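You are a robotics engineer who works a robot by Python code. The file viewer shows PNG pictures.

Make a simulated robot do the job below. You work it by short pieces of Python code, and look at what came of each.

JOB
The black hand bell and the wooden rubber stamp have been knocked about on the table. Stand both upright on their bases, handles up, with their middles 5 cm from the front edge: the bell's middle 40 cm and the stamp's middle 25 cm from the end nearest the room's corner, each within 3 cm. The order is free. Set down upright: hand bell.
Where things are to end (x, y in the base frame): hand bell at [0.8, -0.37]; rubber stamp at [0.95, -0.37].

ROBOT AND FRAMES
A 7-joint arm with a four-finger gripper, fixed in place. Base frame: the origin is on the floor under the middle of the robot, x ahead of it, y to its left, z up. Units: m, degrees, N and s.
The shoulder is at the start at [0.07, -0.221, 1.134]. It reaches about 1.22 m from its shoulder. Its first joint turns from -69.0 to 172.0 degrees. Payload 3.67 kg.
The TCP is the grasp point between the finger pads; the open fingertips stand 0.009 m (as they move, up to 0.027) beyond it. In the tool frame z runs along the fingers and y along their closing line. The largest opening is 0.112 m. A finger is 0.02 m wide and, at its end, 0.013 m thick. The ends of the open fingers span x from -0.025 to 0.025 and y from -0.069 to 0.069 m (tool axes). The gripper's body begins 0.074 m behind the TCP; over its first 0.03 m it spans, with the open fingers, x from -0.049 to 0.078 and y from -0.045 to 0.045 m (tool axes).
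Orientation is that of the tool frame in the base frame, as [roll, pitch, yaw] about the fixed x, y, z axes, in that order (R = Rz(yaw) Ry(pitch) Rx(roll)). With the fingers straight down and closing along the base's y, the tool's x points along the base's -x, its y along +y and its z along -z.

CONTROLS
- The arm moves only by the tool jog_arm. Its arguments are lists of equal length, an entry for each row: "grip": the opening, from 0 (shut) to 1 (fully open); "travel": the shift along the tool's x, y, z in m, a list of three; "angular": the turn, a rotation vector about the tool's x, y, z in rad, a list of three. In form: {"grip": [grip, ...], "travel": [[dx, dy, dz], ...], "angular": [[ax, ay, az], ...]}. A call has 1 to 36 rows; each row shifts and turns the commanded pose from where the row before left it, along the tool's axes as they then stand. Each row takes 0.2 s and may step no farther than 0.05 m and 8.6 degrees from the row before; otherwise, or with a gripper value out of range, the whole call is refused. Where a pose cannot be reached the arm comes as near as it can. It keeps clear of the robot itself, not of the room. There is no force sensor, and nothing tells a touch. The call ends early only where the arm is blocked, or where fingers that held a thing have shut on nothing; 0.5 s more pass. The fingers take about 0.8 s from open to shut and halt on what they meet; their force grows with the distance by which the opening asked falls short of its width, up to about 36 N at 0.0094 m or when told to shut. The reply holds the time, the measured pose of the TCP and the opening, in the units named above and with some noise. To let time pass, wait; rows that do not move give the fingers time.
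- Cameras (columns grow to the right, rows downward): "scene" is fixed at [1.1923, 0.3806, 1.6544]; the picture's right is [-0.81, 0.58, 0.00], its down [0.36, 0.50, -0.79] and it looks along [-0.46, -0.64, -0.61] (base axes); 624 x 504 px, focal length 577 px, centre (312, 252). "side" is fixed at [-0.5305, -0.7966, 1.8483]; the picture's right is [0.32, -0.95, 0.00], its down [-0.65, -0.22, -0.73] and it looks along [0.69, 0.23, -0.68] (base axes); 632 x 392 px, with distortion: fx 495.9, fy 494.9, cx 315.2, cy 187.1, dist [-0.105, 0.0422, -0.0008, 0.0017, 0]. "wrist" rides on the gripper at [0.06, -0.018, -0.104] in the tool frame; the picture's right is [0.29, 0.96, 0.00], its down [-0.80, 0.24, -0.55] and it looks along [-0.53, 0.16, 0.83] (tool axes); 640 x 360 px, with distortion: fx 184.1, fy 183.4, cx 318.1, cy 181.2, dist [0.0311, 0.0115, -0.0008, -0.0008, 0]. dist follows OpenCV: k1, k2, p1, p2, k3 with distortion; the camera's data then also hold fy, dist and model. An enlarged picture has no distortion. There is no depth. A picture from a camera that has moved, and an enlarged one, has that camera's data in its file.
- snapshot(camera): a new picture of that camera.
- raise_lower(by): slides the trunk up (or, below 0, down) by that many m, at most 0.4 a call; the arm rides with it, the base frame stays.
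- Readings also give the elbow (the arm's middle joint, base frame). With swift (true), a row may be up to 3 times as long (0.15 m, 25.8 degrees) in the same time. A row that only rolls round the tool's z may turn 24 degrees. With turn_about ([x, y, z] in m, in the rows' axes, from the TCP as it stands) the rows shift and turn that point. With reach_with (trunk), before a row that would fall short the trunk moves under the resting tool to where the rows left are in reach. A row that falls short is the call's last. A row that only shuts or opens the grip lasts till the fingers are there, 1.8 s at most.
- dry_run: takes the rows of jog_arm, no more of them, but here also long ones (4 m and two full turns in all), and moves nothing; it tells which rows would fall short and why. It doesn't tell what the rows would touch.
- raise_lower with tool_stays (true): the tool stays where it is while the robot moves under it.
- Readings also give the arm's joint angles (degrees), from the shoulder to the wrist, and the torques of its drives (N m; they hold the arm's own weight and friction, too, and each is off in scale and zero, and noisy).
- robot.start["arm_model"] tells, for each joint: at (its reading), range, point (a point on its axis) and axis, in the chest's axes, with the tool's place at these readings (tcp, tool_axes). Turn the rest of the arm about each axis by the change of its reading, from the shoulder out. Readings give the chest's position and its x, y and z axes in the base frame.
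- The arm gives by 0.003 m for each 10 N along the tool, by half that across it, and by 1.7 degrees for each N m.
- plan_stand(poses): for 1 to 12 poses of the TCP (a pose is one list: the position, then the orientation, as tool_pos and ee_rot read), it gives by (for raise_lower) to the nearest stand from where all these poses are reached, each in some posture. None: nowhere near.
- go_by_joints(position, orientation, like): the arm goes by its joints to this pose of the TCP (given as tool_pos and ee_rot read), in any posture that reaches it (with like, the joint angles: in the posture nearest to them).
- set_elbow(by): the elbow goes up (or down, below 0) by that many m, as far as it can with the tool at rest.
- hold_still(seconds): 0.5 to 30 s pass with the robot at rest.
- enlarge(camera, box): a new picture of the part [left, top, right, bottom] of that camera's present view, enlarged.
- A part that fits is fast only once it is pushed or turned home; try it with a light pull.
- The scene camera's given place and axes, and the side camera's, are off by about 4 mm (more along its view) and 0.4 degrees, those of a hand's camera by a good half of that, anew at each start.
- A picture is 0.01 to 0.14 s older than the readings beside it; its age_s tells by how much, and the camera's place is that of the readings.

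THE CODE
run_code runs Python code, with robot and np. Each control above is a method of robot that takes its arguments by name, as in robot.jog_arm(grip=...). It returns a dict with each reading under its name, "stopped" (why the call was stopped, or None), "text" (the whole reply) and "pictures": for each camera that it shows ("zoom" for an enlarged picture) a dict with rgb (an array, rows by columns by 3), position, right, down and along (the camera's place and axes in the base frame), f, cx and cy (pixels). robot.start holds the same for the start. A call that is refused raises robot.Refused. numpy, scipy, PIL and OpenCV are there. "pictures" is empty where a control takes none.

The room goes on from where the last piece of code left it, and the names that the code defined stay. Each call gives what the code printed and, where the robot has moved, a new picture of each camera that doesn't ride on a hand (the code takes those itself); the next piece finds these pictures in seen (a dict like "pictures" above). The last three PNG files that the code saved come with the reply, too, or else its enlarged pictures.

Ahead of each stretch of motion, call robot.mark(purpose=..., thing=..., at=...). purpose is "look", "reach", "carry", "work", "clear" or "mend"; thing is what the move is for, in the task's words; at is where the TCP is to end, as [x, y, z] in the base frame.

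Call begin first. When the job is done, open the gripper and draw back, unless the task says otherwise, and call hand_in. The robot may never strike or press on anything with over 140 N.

Request:
begin()

```text
The code runs in /workdir/runs/start0.
time: 0.0
tool_pos: [0.5381, 0.0167, 1.2125]
ee_rot: [179.9, 0.0, -180.0]
width: 0.1121
joint angles: [137.3, 28.9, 73.4, 114.3, 130.7, 82.4, -103.6]
joint torques: [33.18, -2.08, 14.64, -11.05, -0.23, -0.06, -0.1]
elbow: [0.3964, -0.4404, 1.4745]
trunk travel left (down, up): [-0.582, 0.258]
chest position: [0.0008, -0.001, 1.1344]
chest axes: [[1.0, 0.0, -0.0002], [0.0, 1.0, 0.0003], [0.0002, -0.0003, 1.0]]
at 0 s; pictures: scene, side
```

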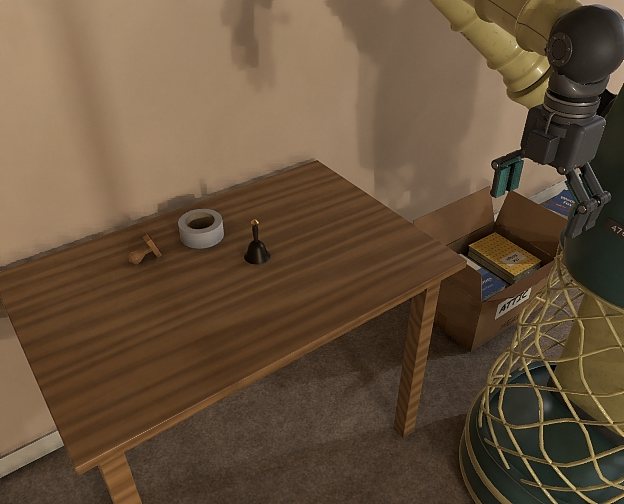

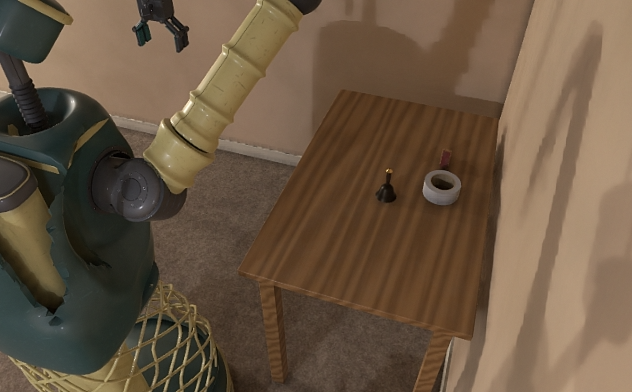

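```python
from PIL import Image
print(robot.start.keys())
print(robot.start['arm_model'])
for k,p in robot.start['pictures'].items():
    print(k,{a:b for a,b in p.items() if a!='rgb'})
z1=robot.enlarge(camera='scene',box=[110,190,290,290])
z2=robot.enlarge(camera='side',box=[360,135,480,215])
for z in (z1,z2):
    print(z['text']); p=z['pictures']['zoom']; print({a:b for a,b in p.items() if a!='rgb'}, p['rgb'].shape)
```

```text
dict_keys(['stopped', 'text', 'time', 'tool_pos', 'ee_rot', 'width', 'joint angles', 'joint torques', 'elbow', 'trunk travel left (down, up)', 'chest position', 'chest axes', 'pictures', 'arm_model'])
{'at': [137.28, 28.88, 73.4, 114.29, 130.71, 82.44, -103.61], 'range': [[-66.0, 170.0], [-23.0, 147.0], [-147.0, 147.0], [2.0, 144.0], [-164.0, 164.0], [-115.0, 115.0], [-172.0, 172.0]], 'point': [[0.0698, -0.1358, 0.0001], [0.0698, -0.2211, 0.0002], [0.1625, -0.2964, 0.1006], [0.3979, -0.4415, 0.3401], [0.4613, -0.2969, 0.3436], [0.5374, 0.0176, 0.3006], [0.5374, 0.0175, 0.2456]], 'axis': [[0.0, -1.0, 0.0003], [0.7347, -0.0002, -0.6784], [0.594, -0.4827, 0.6435], [-0.6106, 0.2503, 0.7514], [0.2331, 0.9635, -0.1316], [-0.972, 0.2351, -0.0001], [0.0001, -0.0001, -1.0]], 'slides': [False, False, False, False, False, False, False], 'tcp': [0.5374, 0.0175, 0.0791], 'tool_axes': [[-1.0, -0.0002, -0.0001], [-0.0002, 1.0, -0.0001], [0.0001, -0.0001, -1.0]]}
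scene {'position': array([1.1923, 0.3806, 1.6544]), 'right': array([-0.8123,  0.5832,  0.    ]), 'down': array([ 0.3586,  0.4995, -0.7886]), 'along': array([-0.4599, -0.6406, -0.6149]), 'f': 576.7, 'cx': 312.0, 'cy': 252.0, 'age_s': 0.097}
wrist {'position': array([ 0.4779, -0.0022,  1.3158]), 'right': array([-2.891e-01,  9.573e-01,  1.000e-04]), 'down': array([0.7974, 0.2406, 0.5533]), 'along': array([ 0.5297,  0.1601, -0.833 ]), 'f': 184.1, 'cx': 318.1, 'cy': 181.2, 'fy': 183.4, 'dist': array([ 0.0311,  0.0115, -0.0008, -0.0008,  0.    ]), 'model': 'radial', 'age_s': 0.017}
side {'position': array([-0.5305, -0.7966,  1.8483]), 'right': array([ 0.319 , -0.9477,  0.    ]), 'down': array([-0.645 , -0.2171, -0.7327]), 'along': array([ 0.6944,  0.2338, -0.6805]), 'f': 495.9, 'cx': 315.2, 'cy': 187.1, 'fy': 494.9, 'dist': array([-0.105 ,  0.0422, -0.0008,  0.0017,  0.    ]), 'model': 'radial', 'age_s': 0.106}
3.47 times; it has an f, cx and cy of its own
{'position': array([1.1923, 0.3806, 1.6544]), 'right': array([-0.8123,  0.5832,  0.    ]), 'down': array([ 0.3586,  0.4995, -0.7886]), 'along': array([-0.4599, -0.6406, -0.6149]), 'f': 1999.1, 'cx': 700.3, 'cy': 293.6, 'age_s': 0.097} (504, 624, 3)
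4.80 times; it has an f, cx and cy of its own
{'position': array([-0.5305, -0.7966,  1.8483]), 'right': array([ 0.319 , -0.9477,  0.    ]), 'down': array([-0.645 , -0.2171, -0.7327]), 'along': array([ 0.6944,  0.2338, -0.6805]), 'f': 2382.4, 'cx': -191.9, 'cy': 253.4, 'age_s': 0.106} (389, 632, 3)
at 0 s; pictures: 002_zoom.png, 003_zoom.png
```

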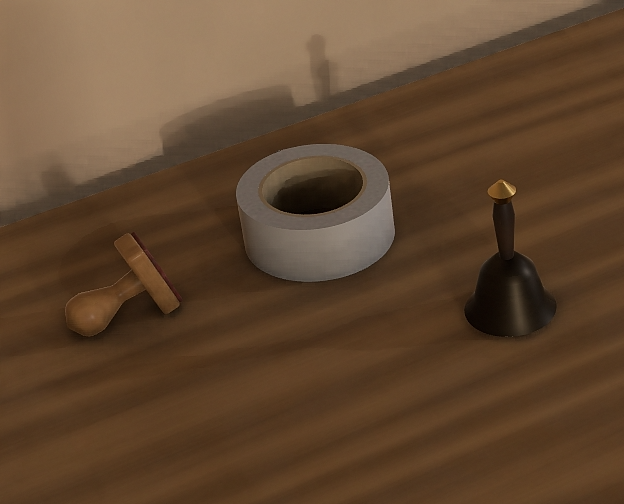

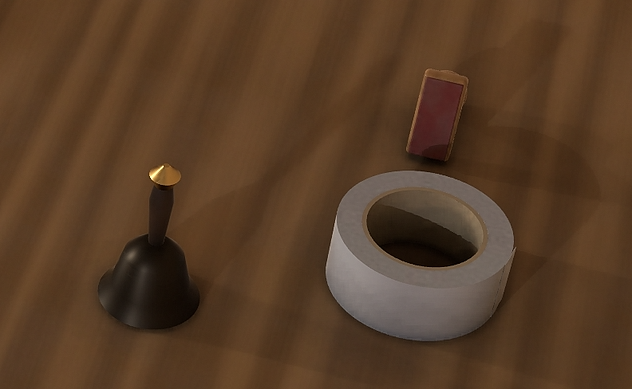

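```python
import cv2
from scipy.spatial.transform import Rotation as Rot
def save(p,name,scale=1):
    im=Image.fromarray(p['rgb'])
    if scale!=1: im=im.resize((int(im.width*scale),int(im.height*scale)),Image.LANCZOS)
    im.save(name)
zs=robot.enlarge(camera='scene',box=[115,224,175,274])['pictures']['zoom']
zd=robot.enlarge(camera='side',box=[415,140,479,180])['pictures']['zoom']
w0=robot.snapshot(camera='wrist')['pictures']['wrist']
save(zs,'a.png',1.5);save(zd,'b.png',1.5);save(w0,'c.png',1.5)
for p in (zs,zd): print({a:b for a,b in p.items() if a!='rgb'}, p['rgb'].shape)
```

```text
{'position': array([1.1923, 0.3806, 1.6544]), 'right': array([-0.8123,  0.5832,  0.    ]), 'down': array([ 0.3586,  0.4995, -0.7886]), 'along': array([-0.4599, -0.6406, -0.6149]), 'f': 5812.8, 'cx': 1995.4, 'cy': 282.2, 'age_s': 0.097} (504, 624, 3)
{'position': array([-0.5305, -0.7966,  1.8483]), 'right': array([ 0.319 , -0.9477,  0.    ]), 'down': array([-0.645 , -0.2171, -0.7327]), 'along': array([ 0.6944,  0.2338, -0.6805]), 'f': 4764.7, 'cx': -960.1, 'cy': 457.7, 'age_s': 0.106} (389, 632, 3)
at 0 s; pictures: a.png, b.png, c.png
```

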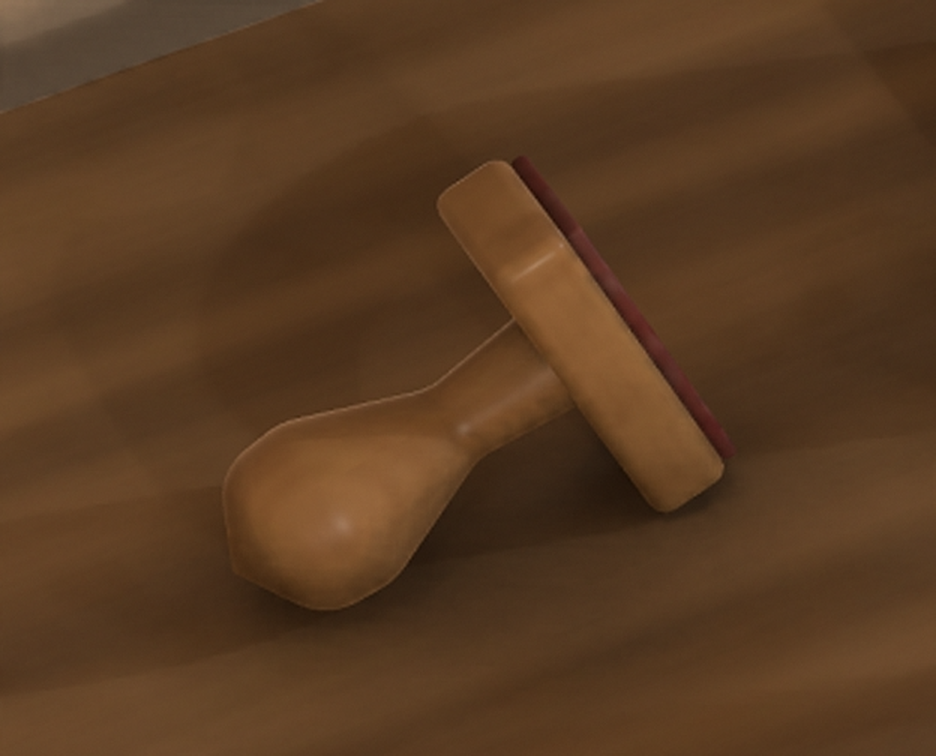

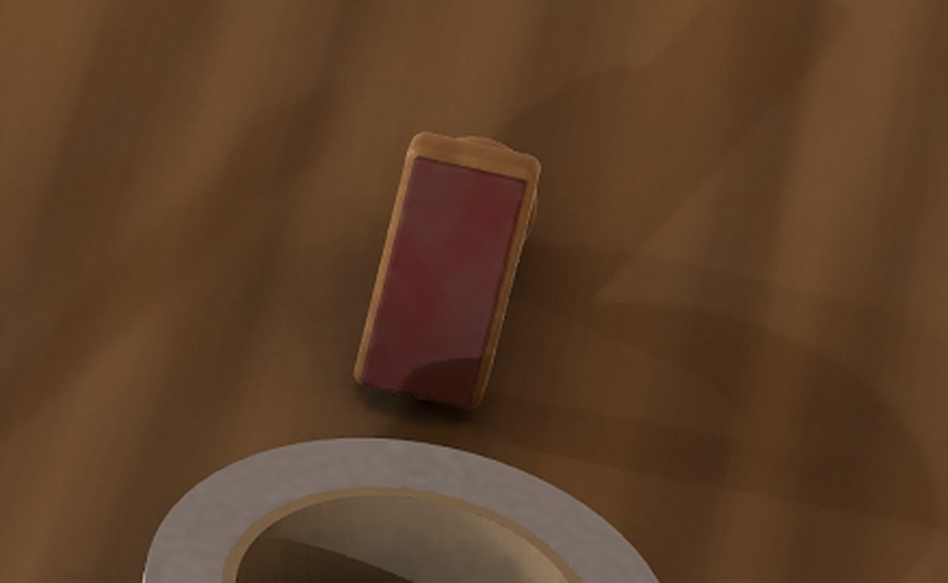

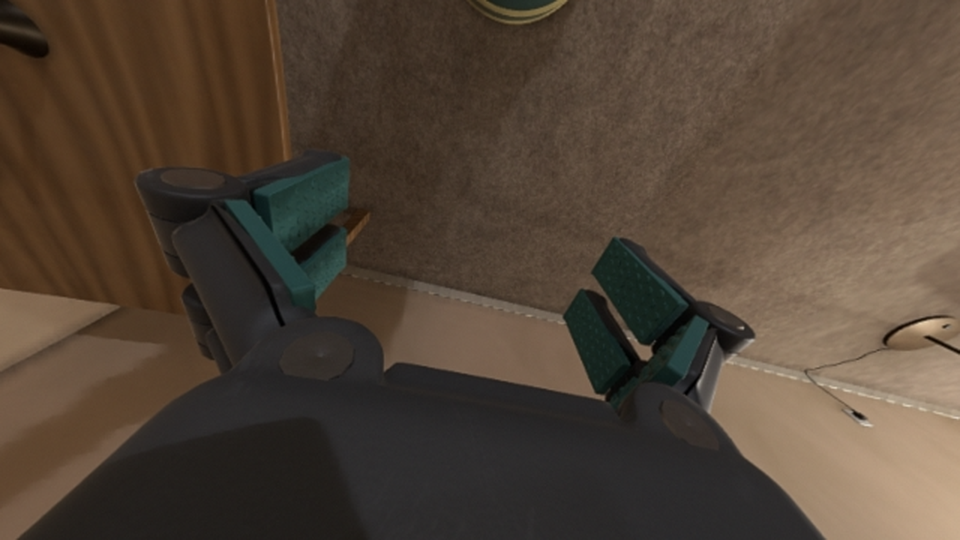

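```python
def ray(p,u,v):
    fx=p['f']; fy=p.get('fy',fx)
    if 'dist' in p and p['dist'] is not None:
        K=np.array([[fx,0,p['cx']],[0,fy,p['cy']],[0,0,1.]])
        x,y=cv2.undistortPoints(np.array([[[u,v]]],float),K,np.array(p['dist'],float))[0,0]
    else:
        x=(u-p['cx'])/fx;y=(v-p['cy'])/fy
    d=np.array(p['right'])*x+np.array(p['down'])*y+np.array(p['along'])
    return np.array(p['position']),d/np.linalg.norm(d)
def proj(p,X):
    X=np.atleast_2d(X)-np.array(p['position'])
    c=np.stack([X@p['right'],X@p['down'],X@p['along']],1)
    fx=p['f']; fy=p.get('fy',fx)
    K=np.array([[fx,0,p['cx']],[0,fy,p['cy']],[0,0,1.]])
    d=np.array(p['dist'],float) if 'dist' in p else np.zeros(5)
    return cv2.projectPoints(c,np.zeros(3),np.zeros(3),K,d)[0][:,0]
def tri(*rs):
    A=np.zeros((3,3));b=np.zeros(3)
    for o,d in rs:
        M=np.eye(3)-np.outer(d,d);A+=M;b+=M@o
    X=np.linalg.solve(A,b)
    return X.round(4),[round(float(np.linalg.norm(np.cross(X-o,d))),4) for o,d in rs]
def onz(r,z):
    o,d=r;return o+d*(z-o[2])/d[2]
S=robot.start['pictures']['scene'];D=robot.start['pictures']['side']
Z1=z1['pictures']['zoom'];Z2=z2['pictures']['zoom']
print('corner near front',tri(ray(S,467,264),ray(D,239,270)))
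print('corner near back',tri(ray(S,316,159.5),ray(D,473,335)))
print('corner far front',tri(ray(S,76,467),ray(D,342,89.5)))
print('bell tip',tri(ray(Z1,502,180),ray(Z2,165.5,164)))
print('bell cap ctr',tri(ray(Z1,502,190),ray(Z2,165,175)))
print('bell base ctr',tri(ray(Z1,510.5,308),ray(Z2,149,291)))
print('tape top',tri(ray(Z1,313.5,186),ray(Z2,425,229)))
# rubber corners (front-side ones)
print('rub top +y',tri(ray(zs,579/1.5,230/1.5),ray(zd,416/1.5,158/1.5)))
print('rub top -y',tri(ray(zs,524/1.5,156/1.5),ray(zd,525/1.5,181/1.5)))
print('rub bot +y',tri(ray(zs,735/1.5,452/1.5),ray(zd,361/1.5,384/1.5)))
zb=robot.enlarge(camera='scene',box=[226,215,290,267])['pictures']['zoom']
zb2=robot.enlarge(camera='side',box=[354,164,418,206])['pictures']['zoom']
save(zb,'a.png',1.5);save(zb2,'b.png',1.5)
```

```text
corner near front (array([ 0.2128, -0.3155,  0.7306]), [0.0039, 0.0039])
corner near back (array([ 0.2089, -0.9676,  0.7361]), [0.0005, 0.0005])
corner far front (array([ 1.202 , -0.3258,  0.7374]), [0.0067, 0.0067])
bell tip (array([ 0.6322, -0.6429,  0.8548]), [0.0031, 0.0031])
bell cap ctr (array([ 0.6323, -0.6436,  0.8458]), [0.0029, 0.0029])
bell base ctr (array([ 0.6336, -0.6427,  0.7411]), [0.0035, 0.0035])
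tape top (array([ 0.7037, -0.8093,  0.7849]), [0.0033, 0.0033])
rub top +y (array([ 0.8456, -0.7881,  0.7998]), [0.0037, 0.0037])
rub top -y (array([ 0.8447, -0.8132,  0.7998]), [0.004, 0.004])
rub bot +y (array([ 0.8275, -0.7874,  0.7452]), [0.0035, 0.0035])
at 0 s; pictures: a.png, b.png
```

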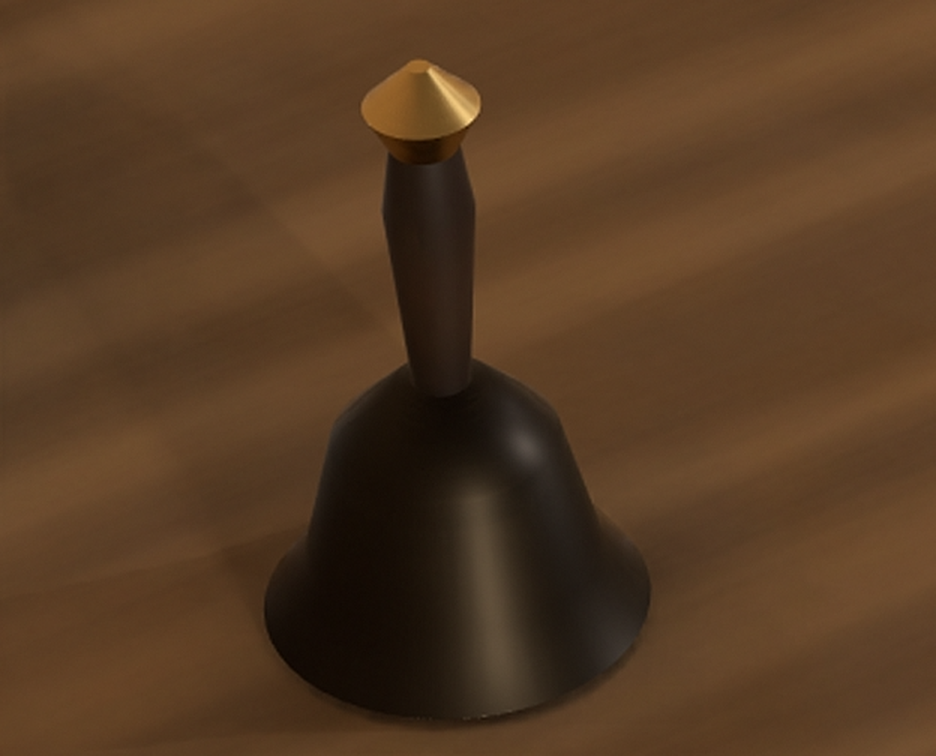

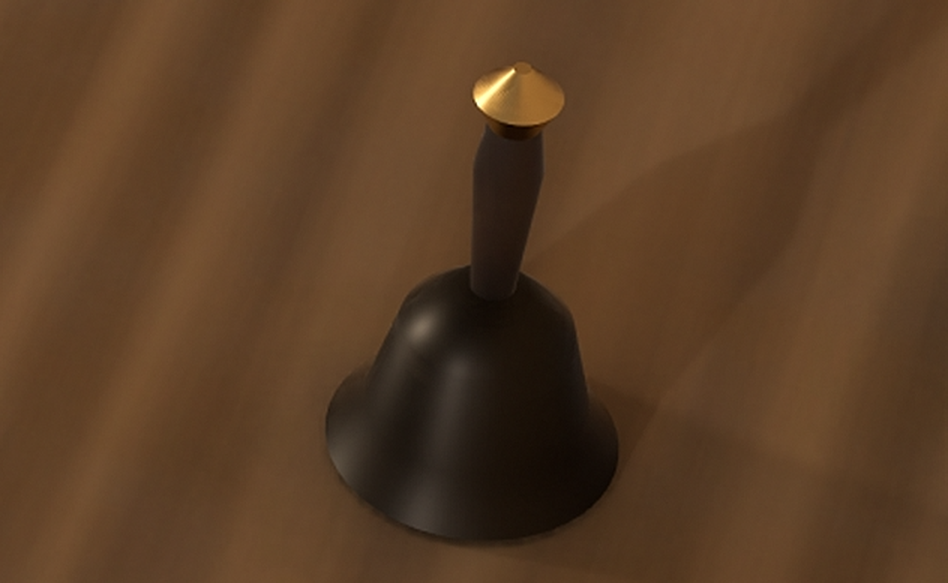

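```python
def zoom(cam,u,v,h=16):
    W,H=(624,504) if cam=='scene' else (632,392)
    w=h*W/H
    return robot.enlarge(camera=cam,box=[int(max(0,u-w)),int(max(0,v-h)),int(min(W,u+w)),int(min(H,v+h))])['pictures']['zoom']
cs=[zoom('scene',467,264,24),zoom('scene',316,160,24),zoom('scene',76,467,24)]
cd=[zoom('side',239,270,20),zoom('side',473,335,20),zoom('side',342,90,20),zoom('side',498,118,20)]
Image.fromarray(np.hstack([p['rgb'] for p in cs])).save('a.png')
Image.fromarray(np.vstack([np.hstack([p['rgb'][:389] for p in cd[:2]]),np.hstack([p['rgb'][:389] for p in cd[2:]])])).save('b.png')
print([p['rgb'].shape for p in cs+cd])
gs=robot.enlarge(camera='scene',box=[480,135,620,248])['pictures']['zoom']
gd=robot.enlarge(camera='side',box=[115,0,211,60])['pictures']['zoom']
im=np.zeros((504,624+632,3),np.uint8);im[:gs['rgb'].shape[0],:624]=gs['rgb'];im[:gd['rgb'].shape[0],624:]=gd['rgb']
T=np.array(robot.start['tool_pos'])
for p,off in((gs,0),(gd,624)):
    for sx in(-.025,-.005,.005,.025):
        for sy in(-.056,.056):
            u,v=proj(p,T+[sx,sy,-0.009])[0]
            cv2.circle(im,(int(u+off),int(v)),2,(255,0,0),-1)
Image.fromarray(im).save('c.png')
```

```text
[(504, 624, 3), (504, 624, 3), (504, 624, 3), (389, 632, 3), (389, 632, 3), (389, 632, 3), (389, 632, 3)]
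at 0 s; pictures: a.png, b.png, c.png
```

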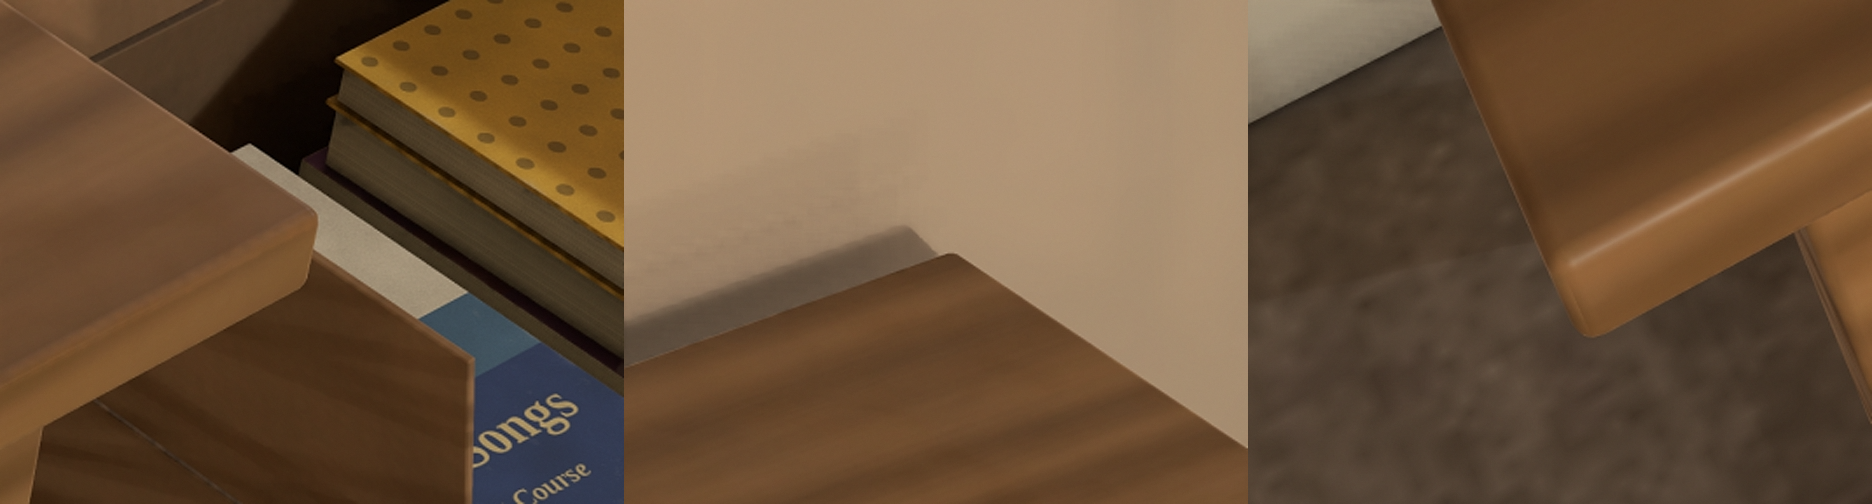

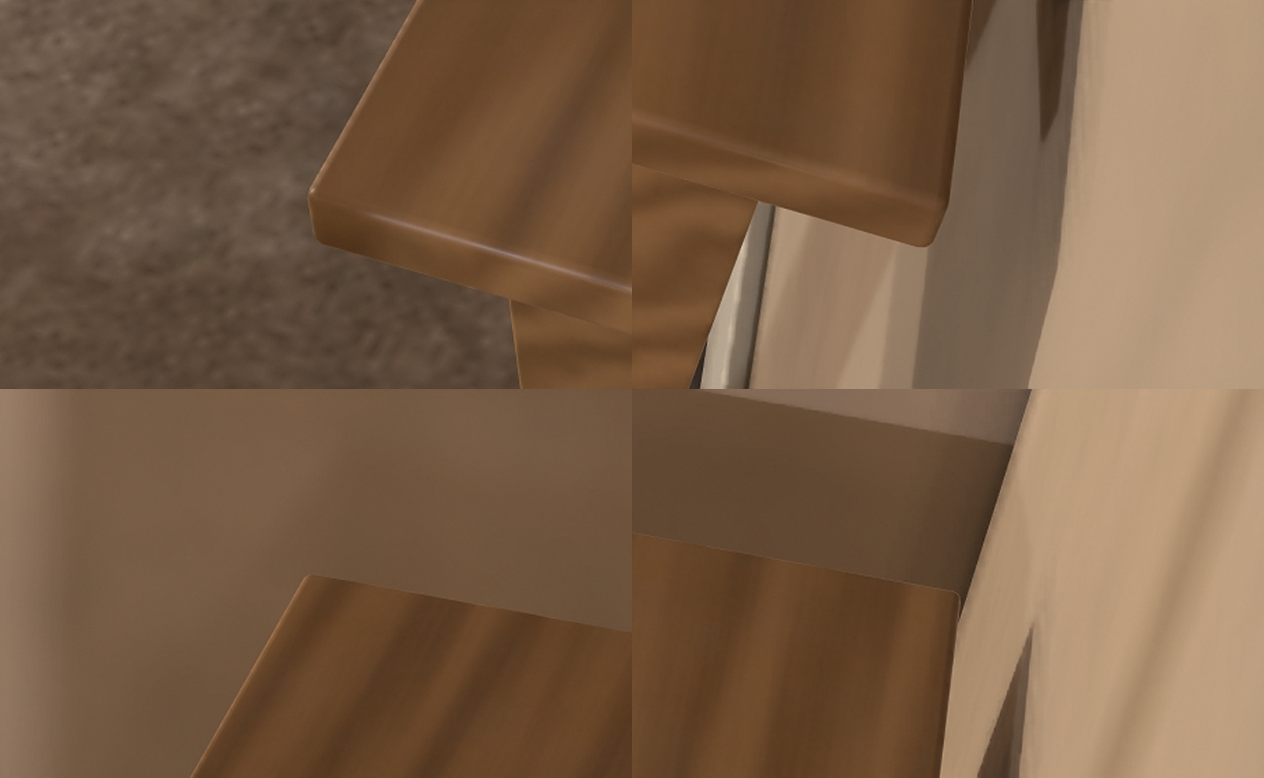

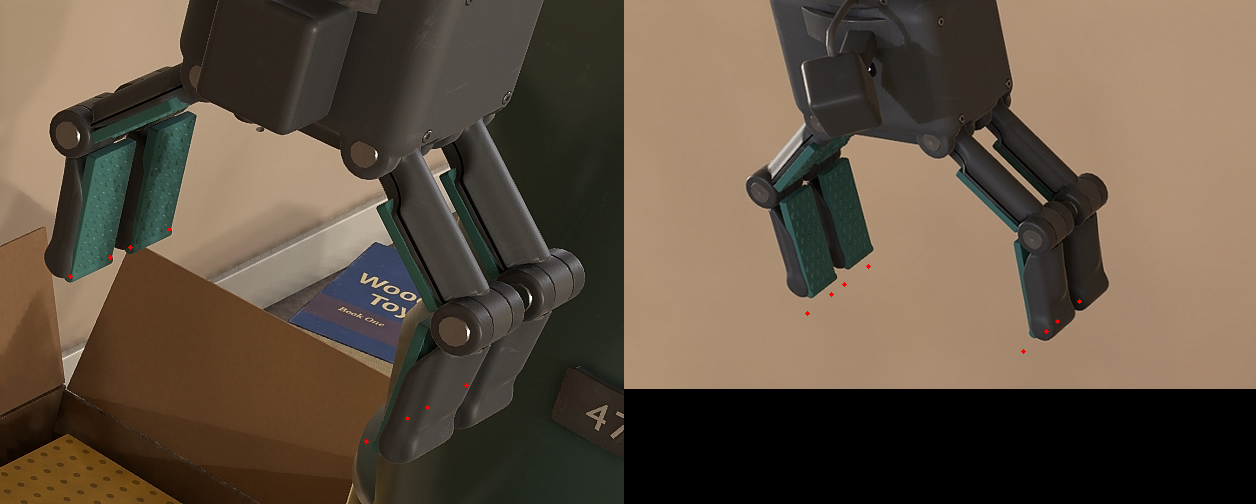

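```python
from scipy.optimize import least_squares
def corr(p,c):
    q=dict(p);Rm=Rot.from_rotvec(c[3:]).as_matrix()
    q['position']=np.array(p['position'])+c[:3]
    for k in('right','down','along'):q[k]=Rm@np.array(p[k])
    return q
pairs=[((zb,418/1.5,65/1.5),(zb2,522/1.5,68/1.5)),((zb,421/1.5,105/1.5),(zb2,518.5/1.5,97/1.5)),
((zs,579/1.5,230/1.5),(zd,416/1.5,158/1.5)),((zs,524/1.5,156/1.5),(zd,525/1.5,181/1.5)),((zs,735/1.5,452/1.5),(zd,361/1.5,384/1.5)),((Z1,313.5,186),(Z2,425,229)),((zb,457.5/1.5,599/1.5),(zb2,472/1.5,440/1.5))]
known_s=[(gs,T+[.025,-.056,-.009],72,281),(gs,T+[.005,-.056,-.009],111,262),(gs,T+[-.005,-.056,-.009],132,252),(gs,T+[-.025,-.056,-.009],170,234)]
known_d=[(gd,T+[-.025,.056,-.009],188,298),(gd,T+[-.005,.056,-.009],212,279),(gd,T+[.005,.056,-.009],225,269),(gd,T+[.025,.056,-.009],249,251),(gd,T+[-.025,-.056,-.009],406,336)]
def res(x):
    c1,c2=x[:6],x[6:12];x0,x1,y0,y1,h=x[12:17];P=x[17:].reshape(-1,3)
    r=[c1[:3]/.004,c1[3:]/.005,c2[:3]/.004,c2[3:]/.005,[(x1-1.199)/.003,(y0+.321)/.003]]
    def e(p,c,X,u,v,s): return (proj(corr(p,c),np.array(X,float))[0]-[u,v])/p['f']/s
    for p,X,u,v in known_s:r.append(e(p,c1,X,u,v,.0012))
    for p,X,u,v in known_d:r.append(e(p,c2,X,u,v,.0012))
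    for p,X,u,v in [(cs[0],[x0,y0,h],317,211),(cs[1],[x0,y1,h],328,252),(cs[2],[x1,y0,h],317,275)]:r.append(e(p,c1,X,u,v,.0008))
    for p,X,u,v in [(cd[0],[x0,y0,h],310,192),(cd[1],[x0,y1,h],313,204),(cd[2],[x1,y0,h],308,185),(cd[3],[x1,y1,h],327,204)]:r.append(e(p,c2,X,u,v,.0008))
    for (a,b),X in zip(pairs,P):
        r.append(e(a[0],c1,X,a[1],a[2],.0005));r.append(e(b[0],c2,X,b[1],b[2],.0005))
    return np.concatenate(r)
P0=np.array([tri(ray(*a),ray(*b))[0] for a,b in pairs])
sol=least_squares(res,np.r_[np.zeros(12),.2,1.2,-.32,-.97,.74,P0.ravel()],x_scale=.005)
np.set_printoptions(precision=4,suppress=True,linewidth=150)
c1,c2=sol.x[:6],sol.x[6:12]
print(sol.cost,c1,c2,sol.x[12:17]);print(sol.x[17:].reshape(-1,3));print(sol.fun.round(1))
print(np.sqrt(np.diag(np.linalg.inv(sol.jac.T@sol.jac)))[12:23])
```

```text
2.4849175502927037 [-0.0001 -0.0013  0.0008 -0.0026 -0.0013 -0.0022] [ 0.0018 -0.0019 -0.0007 -0.0029  0.0027  0.0051] [ 0.2036  1.1996 -0.321  -0.9681  0.7368]
[[ 0.6288 -0.645   0.854 ]
 [ 0.6287 -0.6451  0.8457]
 [ 0.8422 -0.7885  0.801 ]
 [ 0.8413 -0.8135  0.8011]
 [ 0.8241 -0.7881  0.7464]
 [ 0.7004 -0.8101  0.7862]
 [ 0.6289 -0.6453  0.7396]]
[-0.  -0.3  0.2 -0.5 -0.3 -0.4  0.5 -0.5 -0.2 -0.6  0.5  1.   0.2  0.  -0.3  0.1  0.2 -0.1 -0.2  0.1  0.2 -0.1  0.1 -0.   0.3 -0.1  0.1  0.   0.1
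 -0.2 -0.5  0.2  0.   0.1 -0.3 -0.2 -0.2 -0.2 -0.1  0.3  0.1 -0.1 -0.4  0.2 -0.4  0.1  0.1  0.1  0.1 -0.1  0.2  0.1  0.2 -0.1  0.   0.   0.1 -0.
 -0.2 -0.2 -0.2  0.2  0.2  0.2  0.3 -0.2 -0.1 -0.1 -0.1  0.1  0.1  0.1  0.1 -0.1]
[0.0018 0.0021 0.0014 0.0025 0.0019 0.0016 0.0018 0.0017 0.0016 0.0018 0.0017]
at 0 s; pictures: none, as the robot has not moved
```

```python
zsC=corr(zs,c1);zdC=corr(zd,c2);zbC=corr(zb,c1);zb2C=corr(zb2,c2)
# knob
kn=tri(ray(zsC,320/1.5,514/1.5),ray(zdC,471/1.5,202/1.5));print('knob',kn)
dist=(kn[0]-zsC['position'])@zsC['along'];print('knob dia',190/1.5/zsC['f']*dist)
def ony(r,y):
    o,d=r;return o+d*(y-o[1])/d[1]
for nm,u,v in[('knob',320,514),('end',236,568),('neck',455,422),('neck base',548,365)]:
    print(nm,ony(ray(zsC,u/1.5,v/1.5),-0.8025))
for nm,u,v in[('blk top up',505,285),('blk top low',565,247),('blk bot up',664,514),('blk bot low',725,474)]:
    print(nm,ony(ray(zsC,u/1.5,v/1.5),-0.786))
print('neck dia',82/1.5/zsC['f']*dist)
B=np.array([0.6288,-0.6451])
for z in np.arange(.738,.856,.01): print(round(z,3),(proj(zbC,np.r_[B,z])[0]*1.5).round(), 'mm/px',1000*((np.r_[B,z]-zbC['position'])@zbC['along'])/zbC['f']/1.5)
am=robot.start['arm_model'];q0=np.array(am['at']);PT=np.array(am['point']);AX=np.array(am['axis']);AX/=np.linalg.norm(AX,axis=1)[:,None];RG=np.array(am['range'])
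def fk(q,cz=1.1344,all=False):
    Rm=np.eye(3);t=np.zeros(3);pts=[]
    for i in range(7):
        pts.append(Rm@PT[i]+t)
        Ri=Rot.from_rotvec(AX[i]*np.radians(q[i]-q0[i])).as_matrix()
        t=Rm@(PT[i]-Ri@PT[i])+t;Rm=Rm@Ri
    ch=np.array([.0008,-.001,cz])
    p=Rm@am['tcp']+t+ch;Rt=Rm@np.array(am['tool_axes']).T
    return (p,Rt,np.array(pts)+ch) if all else (p,Rt)
for q4 in (2,5,10,15,20,25,30,40,50):
    q=q0.copy();q[3]=q4;p,Rt,pts=fk(q,all=True);print(q4,np.linalg.norm(pts[5]-pts[1]))
```

```text
knob (array([ 0.8904, -0.8029,  0.7545]), [0.0, 0.0])
knob dia 0.0315944358008472
knob [ 0.8905 -0.8025  0.7549]
end [ 0.906  -0.8025  0.7507]
neck [ 0.8653 -0.8025  0.7627]
neck base [ 0.848  -0.8025  0.7669]
blk top up [ 0.8569 -0.786   0.7977]
blk top low [ 0.8459 -0.786   0.8006]
blk bot up [ 0.839  -0.786   0.7414]
blk bot low [ 0.8274 -0.786   0.7446]
neck dia 0.01363549334562879
0.738 [460. 607.] mm/px 0.17644516094060816
0.748 [456. 562.] mm/px 0.17571306752075708
0.758 [453. 517.] mm/px 0.174980974100906
0.768 [449. 472.] mm/px 0.1742488806810549
0.778 [446. 426.] mm/px 0.17351678726120381
0.788 [442. 380.] mm/px 0.17278469384135273
0.798 [439. 333.] mm/px 0.1720526004215016
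0.808 [435. 286.] mm/px 0.17132050700165055
0.818 [431. 239.] mm/px 0.17058841358179944
0.828 [428. 191.] mm/px 0.16985632016194838
0.838 [424. 143.] mm/px 0.16912422674209726
0.848 [420.  94.] mm/px 0.16839213332224615
2 1.0012064931607456
5 1.0023201036191751
10 1.0026518385583976
15 1.0010779863984034
20 0.997601557329488
25 0.9922292007803234
30 0.9849711934377928
40 0.9648573521183981
50 0.9374139303649514
at 0 s; pictures: none, as the robot has not moved
```

```python
H=0.738
def Rdown(yaw): # yaw: turn about base z from the start orientation
    return Rot.from_euler('z',yaw,degrees=True)*Rot.from_matrix(np.diag([-1.,1,-1]))
def eul(R): return R.as_euler('xyz',degrees=True)
def pose(p,R): return [float(v) for v in np.r_[p,eul(R)]]
K=np.array([0.8904,-0.8029,0.7542]);Bs=np.array([0.833,-0.8007,0.7735])
a=(K-Bs)/np.linalg.norm(K-Bs)
def stampframe(a):
    w=np.cross([0,0,1.],a);w/=np.linalg.norm(w);l=np.cross(w,a)
    return Rot.from_matrix(np.stack([l,w,a],1))
Rs=stampframe(a)
def grasp(phi,th,off=0.018,yaw=-182):
    Rg=Rot.from_rotvec(-a*np.radians(phi))*Rot.from_euler('y',th,degrees=True)*Rdown(yaw)
    return K-Rg.apply([0,0,off]),Rg
def place(pg,Rg,yaw,xy=(0.95,-0.365)):
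    Rs2=Rot.from_euler('z',yaw,degrees=True);dR=Rs2*Rs.inv()
    return np.r_[xy,H]+dR.apply(pg-Bs),dR*Rg
def ik(p,R,qi,cz,w=1e-5):
    def f(q):
        pp,Rt=fk(q,cz);return np.r_[pp-p,0.3*(Rot.from_matrix(Rt)*R.inv()).as_rotvec(),w*(q-qi)]
    s=least_squares(f,np.clip(qi,RG[:,0]+1,RG[:,1]-1),bounds=(RG[:,0],RG[:,1]));return s.x,np.linalg.norm(s.fun[:6])
pg,Rg=grasp(9,0);print(pg,Rg.as_matrix())
cz=1.03
q=q0
for nm,(p,R) in [('bell',(np.r_[B,.84],Rdown(-100))),('bellp',(np.r_[.8,-.37,.84],Rdown(-100))),('stamp',(pg,Rg))]:
    q,e=ik(p,R,q,cz);print(nm,q.round(),round(e,4),fk(q,cz,True)[2][[3,5]])
for yaw in (-100,-90,-80,-70,-60):
    pp,Rp=place(pg,Rg,yaw);q2,e=ik(pp,Rp,q,cz);print(yaw,pp,Rp.as_matrix()[:,2],Rp.as_matrix()[:,1],q2.round(),round(e,4),fk(q2,cz,True)[2][[3,5]].ravel())
pp,Rp=place(pg,Rg,-75)
print(robot.plan_stand(poses=[pose(np.r_[B,.84],Rdown(-100)),pose([.8,-.37,.84],Rdown(-100)),pose(pg,Rg),pose(pg+[0,0.015,.1],Rg),pose(pp,Rp)])['text'])
```

```text
[ 0.8904 -0.8002  0.772 ] [[ 0.9999  0.0154 -0.002 ]
 [ 0.0149 -0.9888 -0.1483]
 [-0.0042  0.1483 -0.9889]]
bell [126.  83.  54. 100.  94.  89. -65.] 0.0 [[ 0.1559 -0.7351  1.0657]
 [ 0.6289 -0.6451  1.0615]]
bellp [113.  52.  60.  93. 104.  79. -45.] 0.0 [[ 0.394  -0.6135  1.1485]
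 [ 0.8    -0.3699  1.0615]]
stamp [ 96.  46.  58.  30. 108.  78. -19.] 0.0 [[ 0.454  -0.5747  1.0521]
 [ 0.8909 -0.7674  0.9911]]
-100 [ 0.9556 -0.3489  0.7929] [-0.3086 -0.8963  0.3185] [-0.9452  0.3266  0.0032] [ 75.  -7. -37.   9. 116. 115. 105.] 0.0014 [ 0.5658 -0.1839  0.8715  1.0224 -0.1503  0.7227]
-90 [ 0.9527 -0.3481  0.7929] [-0.1483 -0.9363  0.3185] [-0.9875  0.1575  0.0032] [ 90.  -2.   8.  38.  75. 115. 124.] 0.0 [ 0.5898 -0.1946  0.991   0.9856 -0.1408  0.7222]
-80 [ 0.9497 -0.3479  0.7929] [ 0.0165 -0.9478  0.3185] [-0.9999 -0.0164  0.0032] [ 94.   3.  19.  52.  61. 115. 131.] 0.0 [ 0.5917 -0.2369  1.0328  0.9461 -0.138   0.7222]
-70 [ 0.9467 -0.3483  0.7929] [ 0.1809 -0.9305  0.3185] [-0.9818 -0.1897  0.0032] [ 96.   9.  27.  62.  47. 115. 134.] 0.0 [ 0.5877 -0.2845  1.0535  0.9068 -0.1422  0.7222]
-60 [ 0.9439 -0.3491  0.7929] [ 0.3397 -0.885   0.3185] [-0.934  -0.3574  0.0032] [ 96.  16.  35.  71.  31. 115. 133.] 0.0 [ 0.5773 -0.342   1.0557  0.8687 -0.1531  0.7222]
by: None
at 0 s; pictures: scene, side
```

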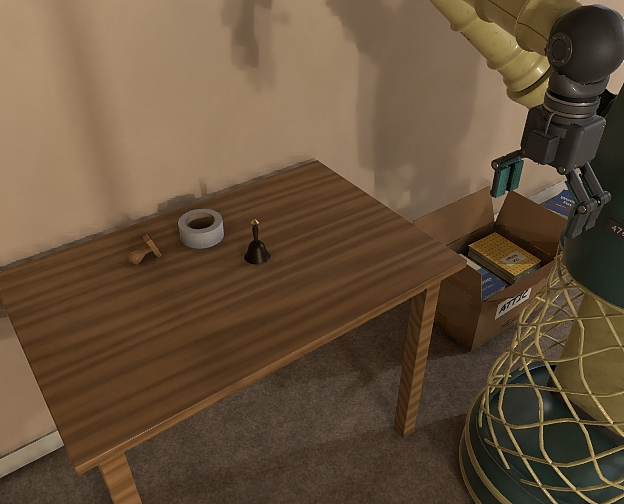

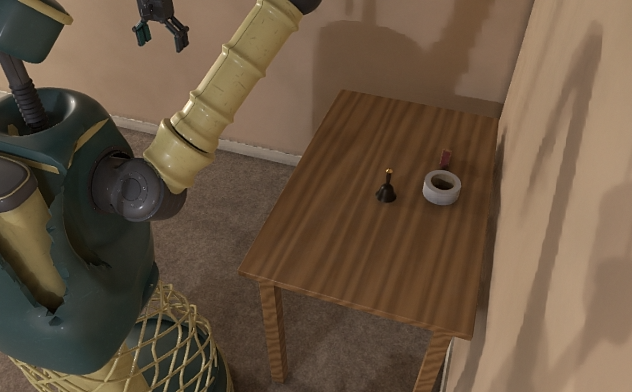

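```python
for phi in (0,6,9,12,16,20,25):
    pg,Rg=grasp(phi,0)
    print('phi',phi,robot.plan_stand(poses=[pose(pg,Rg)])['text'])
pg,Rg=grasp(9,0)
for yaw in (-90,-75,-60,-50,-40):
    pp,Rp=place(pg,Rg,yaw)
    print('yaw',yaw,robot.plan_stand(poses=[pose(pp,Rp)])['text'])
```

```text
phi 0 by: None
phi 6 by: None
phi 9 by: None
phi 12 by: None
phi 16 by: None
phi 20 by: None
phi 25 by: -0.1
yaw -90 by: -0.3
yaw -75 by: -0.3
yaw -60 by: -0.3
yaw -50 by: -0.2
yaw -40 by: -0.1
at 0 s; pictures: scene, side
```

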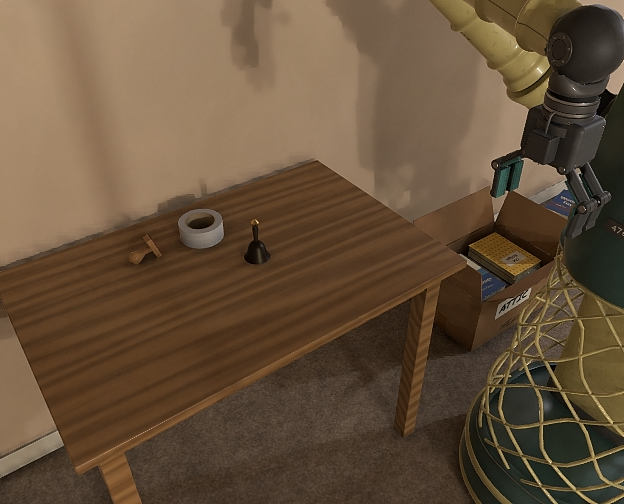

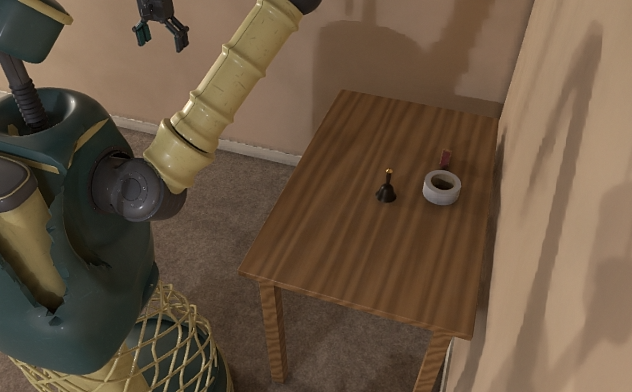

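```python
from scipy.spatial.transform import Slerp
last=robot.start
def cur(r=None):
    r=r or last
    return np.array(r['tool_pos']),Rot.from_euler('xyz',r['ee_rot'],degrees=True)
def rows(poses,grips,start=None):
    p,R=start or cur();tr=[];an=[]
    for p2,R2 in poses:
        tr.append([float(v) for v in R.inv().apply(p2-p)]);an.append([float(v) for v in (R.inv()*R2).as_rotvec()]);p,R=p2,R2
    g=[float(grips)]*len(poses) if np.isscalar(grips) else [float(v) for v in grips]
    return dict(grip=g,travel=tr,angular=an)
for phi in (0,6,9,12,16,20):
    pg,Rg=grasp(phi,0)
    r=robot.dry_run(**rows([(np.r_[B,.95],Rdown(-100)),(np.r_[B,.84],Rdown(-100)),(np.r_[.8,-.37,.84],Rdown(-100)),(np.r_[.8,-.37,.92],Rdown(-100)),(pg,Rg)],1))
    print(phi,np.linalg.norm(pg-Rg.apply([0,0,.2215])-[.0706,-.222,1.1346]),r['text'])
```

```text
0 1.0145785627540136 would fall short: row 5 (row 5: the arm is stretched; short by 0.011 m and 2.0 degrees; no clear posture reaches the last pose from here; it does with the tool turned by [-1.0, -30.0, 0.0] degrees about the base axes; with reach_with the robot looks for a place from which the rows are in reach)
6 1.001768363475704 every row is in reach
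9 0.9954327747105157 every row is in reach
12 0.9891681768273416 every row is in reach
16 0.9809581297456961 every row is in reach
20 0.9729520614402664 every row is in reach
at 0 s; pictures: scene, side
```

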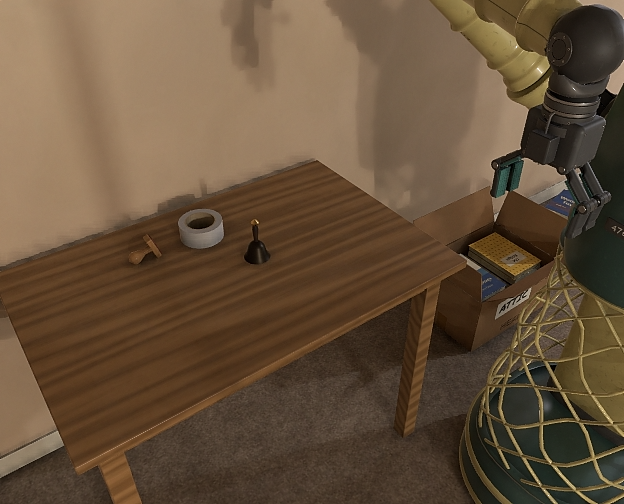

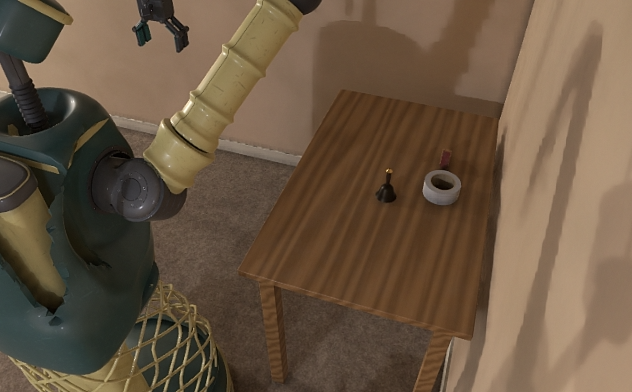

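```python
from scipy.special import comb
def bez(P,s):
    P=np.array(P,float);n=len(P)-1
    return sum(comb(n,i)*s**i*(1-s)**(n-i)*P[i] for i in range(n+1))
def timed(fn,vl=0.042,va=7.5,ramp=3,nmin=3):
    ss=np.linspace(0,1,400);ps=[fn(s) for s in ss]
    c=np.r_[0,np.cumsum([max(np.linalg.norm(b[0]-a_[0])/vl,np.degrees((a_[1].inv()*b[1]).magnitude())/va,1e-9) for a_,b in zip(ps,ps[1:])])]
    n=nmin
    while True:
        v=np.array([min(1,(i+.7)/ramp,(n-i-.5)/ramp) for i in range(n)])
        if v.sum()>=c[-1]:break
        n+=1
    sv=np.interp(np.cumsum(v)/v.sum()*c[-1],c,ss)
    return [fn(s) for s in sv],sv
def sl(R0,R1,s): return R0*Rot.from_rotvec((R0.inv()*R1).as_rotvec()*float(np.clip(s,0,1)))
def show(r):
    global last
    last=r
    print({k:r[k] for k in('stopped','time','tool_pos','ee_rot','width','joint angles','joint torques','elbow','chest position')})
pg,Rg=grasp(10,0)
pre=pg-Rg.apply([0,0,.075])
for czz in (0.934,0.90):
  for yaw in (-75,-68,-60):
    pp,Rp=place(pg,Rg,yaw,(0.95,-0.363));q2,e=ik(pp,Rp,q,czz);print(czz,yaw,q2.round(),round(e,4),fk(q2,czz,True)[2][[3,5]].ravel())
robot.mark(purpose='reach',thing='rubber stamp',at=[float(v) for v in pg])
show(robot.raise_lower(by=-0.21))
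pp,Rp=place(pg,Rg,-68,(0.95,-0.363))
p0,R0=cur()
r=robot.dry_run(**rows([((p0+pre)/2,Rdown(-90)),(pre,Rg),(pg,Rg),(pre,Rg),(pp+[0,0,.08],Rp),(pp,Rp),(pp+[-.02,.08,.02],Rp)],1));print(r['text'],r.keys())
```

```text
0.934 -75 [104.   6.  21.  63.  57. 115. 130.] 0.0 [ 0.5816 -0.2592  1.0308  0.9303 -0.1369  0.7222]
0.934 -68 [105.  10.  26.  70.  47. 115. 131.] 0.0 [ 0.5758 -0.2961  1.0396  0.9029 -0.1409  0.7222]
0.934 -60 [105.  16.  32.  76.  34. 115. 130.] 0.0 [ 0.5664 -0.3452  1.0383  0.8724 -0.1497  0.7222]
0.9 -75 [107.   6.  21.  65.  57. 115. 129.] 0.0 [ 0.5757 -0.2624  1.0228  0.9303 -0.1369  0.7222]
0.9 -68 [108.  10.  26.  71.  47. 115. 130.] 0.0 [ 0.5693 -0.3005  1.0305  0.9029 -0.1409  0.7222]
0.9 -60 [108.  17.  33.  78.  34. 115. 128.] 0.0 [ 0.5594 -0.3516  1.0272  0.8724 -0.1497  0.7222]
{'stopped': None, 'time': 3.2, 'tool_pos': [0.5374, 0.0177, 1.0027], 'ee_rot': [179.8, 0.0, -180.0], 'width': 0.1121, 'joint angles': [137.2, 28.9, 73.4, 114.3, 130.7, 82.4, -103.6], 'joint torques': [33.32, -1.66, 14.93, -11.28, -0.37, -0.12, -0.12], 'elbow': [0.3987, -0.4427, 1.2648], 'chest position': [-0.0003, -0.0004, 0.9242]}
every row is in reach dict_keys(['stopped', 'text', 'every row is in reach', 'pictures'])
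at 3 s; pictures: scene, side
```

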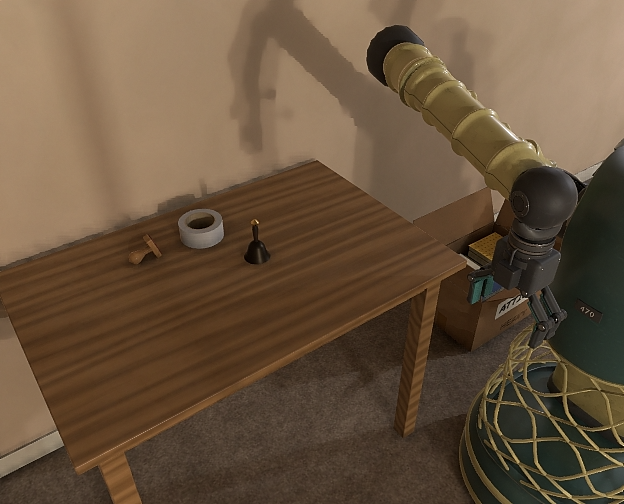

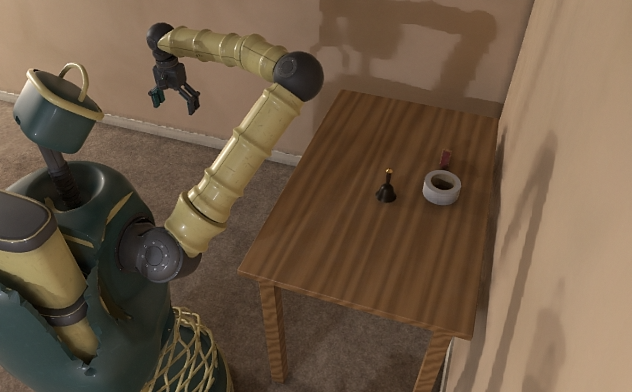

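```python
p0,R0=cur()
lean=(Rg*Rdown(-182).inv()).as_rotvec()
def f(s):
    return bez([p0,[.72,-.33,1.0],pre-Rg.apply([0,0,.09])+[-.02,.03,0],pre],s),Rot.from_rotvec(lean*min(1,1.25*s))*Rdown(-182*float(bez([[0],[.45],[1],[1]],s)[0]))
ps,sv=timed(f,vl=.046,va=8.2)
g=np.interp(sv,[0,.3,.8,1],[1,1,.52,.52])
rw=rows(ps,g);print(len(ps));d=robot.dry_run(**rw);print(d['text'])
if 'every row' in d['text']:
    show(robot.jog_arm(**rw))
    w1=robot.snapshot(camera='wrist')['pictures']['wrist'];save(w1,'a.png',2)
    u,v=proj(w1,K+[-.02,0,.01])[0];print(u,v)
    wz1=robot.enlarge(camera='wrist',box=[int(u-96),int(v-54),int(u+96),int(v+54)])['pictures']['zoom'];save(wz1,'b.png',2)
    s1=robot.enlarge(camera='scene',box=[70,165,200,275])['pictures']['zoom'];save(s1,'c.png',1.5)
```

```text
26
every row is in reach
{'stopped': None, 'time': 9.4, 'tool_pos': [0.8938, -0.7882, 0.85], 'ee_rot': [170.4, 0.1, 1.2], 'width': 0.0578, 'joint angles': [112.3, 40.5, 36.0, 26.6, 123.0, 85.7, -23.3], 'joint torques': [48.43, -12.86, 7.63, -11.5, -0.53, -0.08, -0.17], 'elbow': [0.4585, -0.5444, 1.0534], 'chest position': [0.0005, -0.0011, 0.9231]}
310.8017467108905 149.92762320069963
at 9 s; pictures: scene, side, a.png, b.png, c.png
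```

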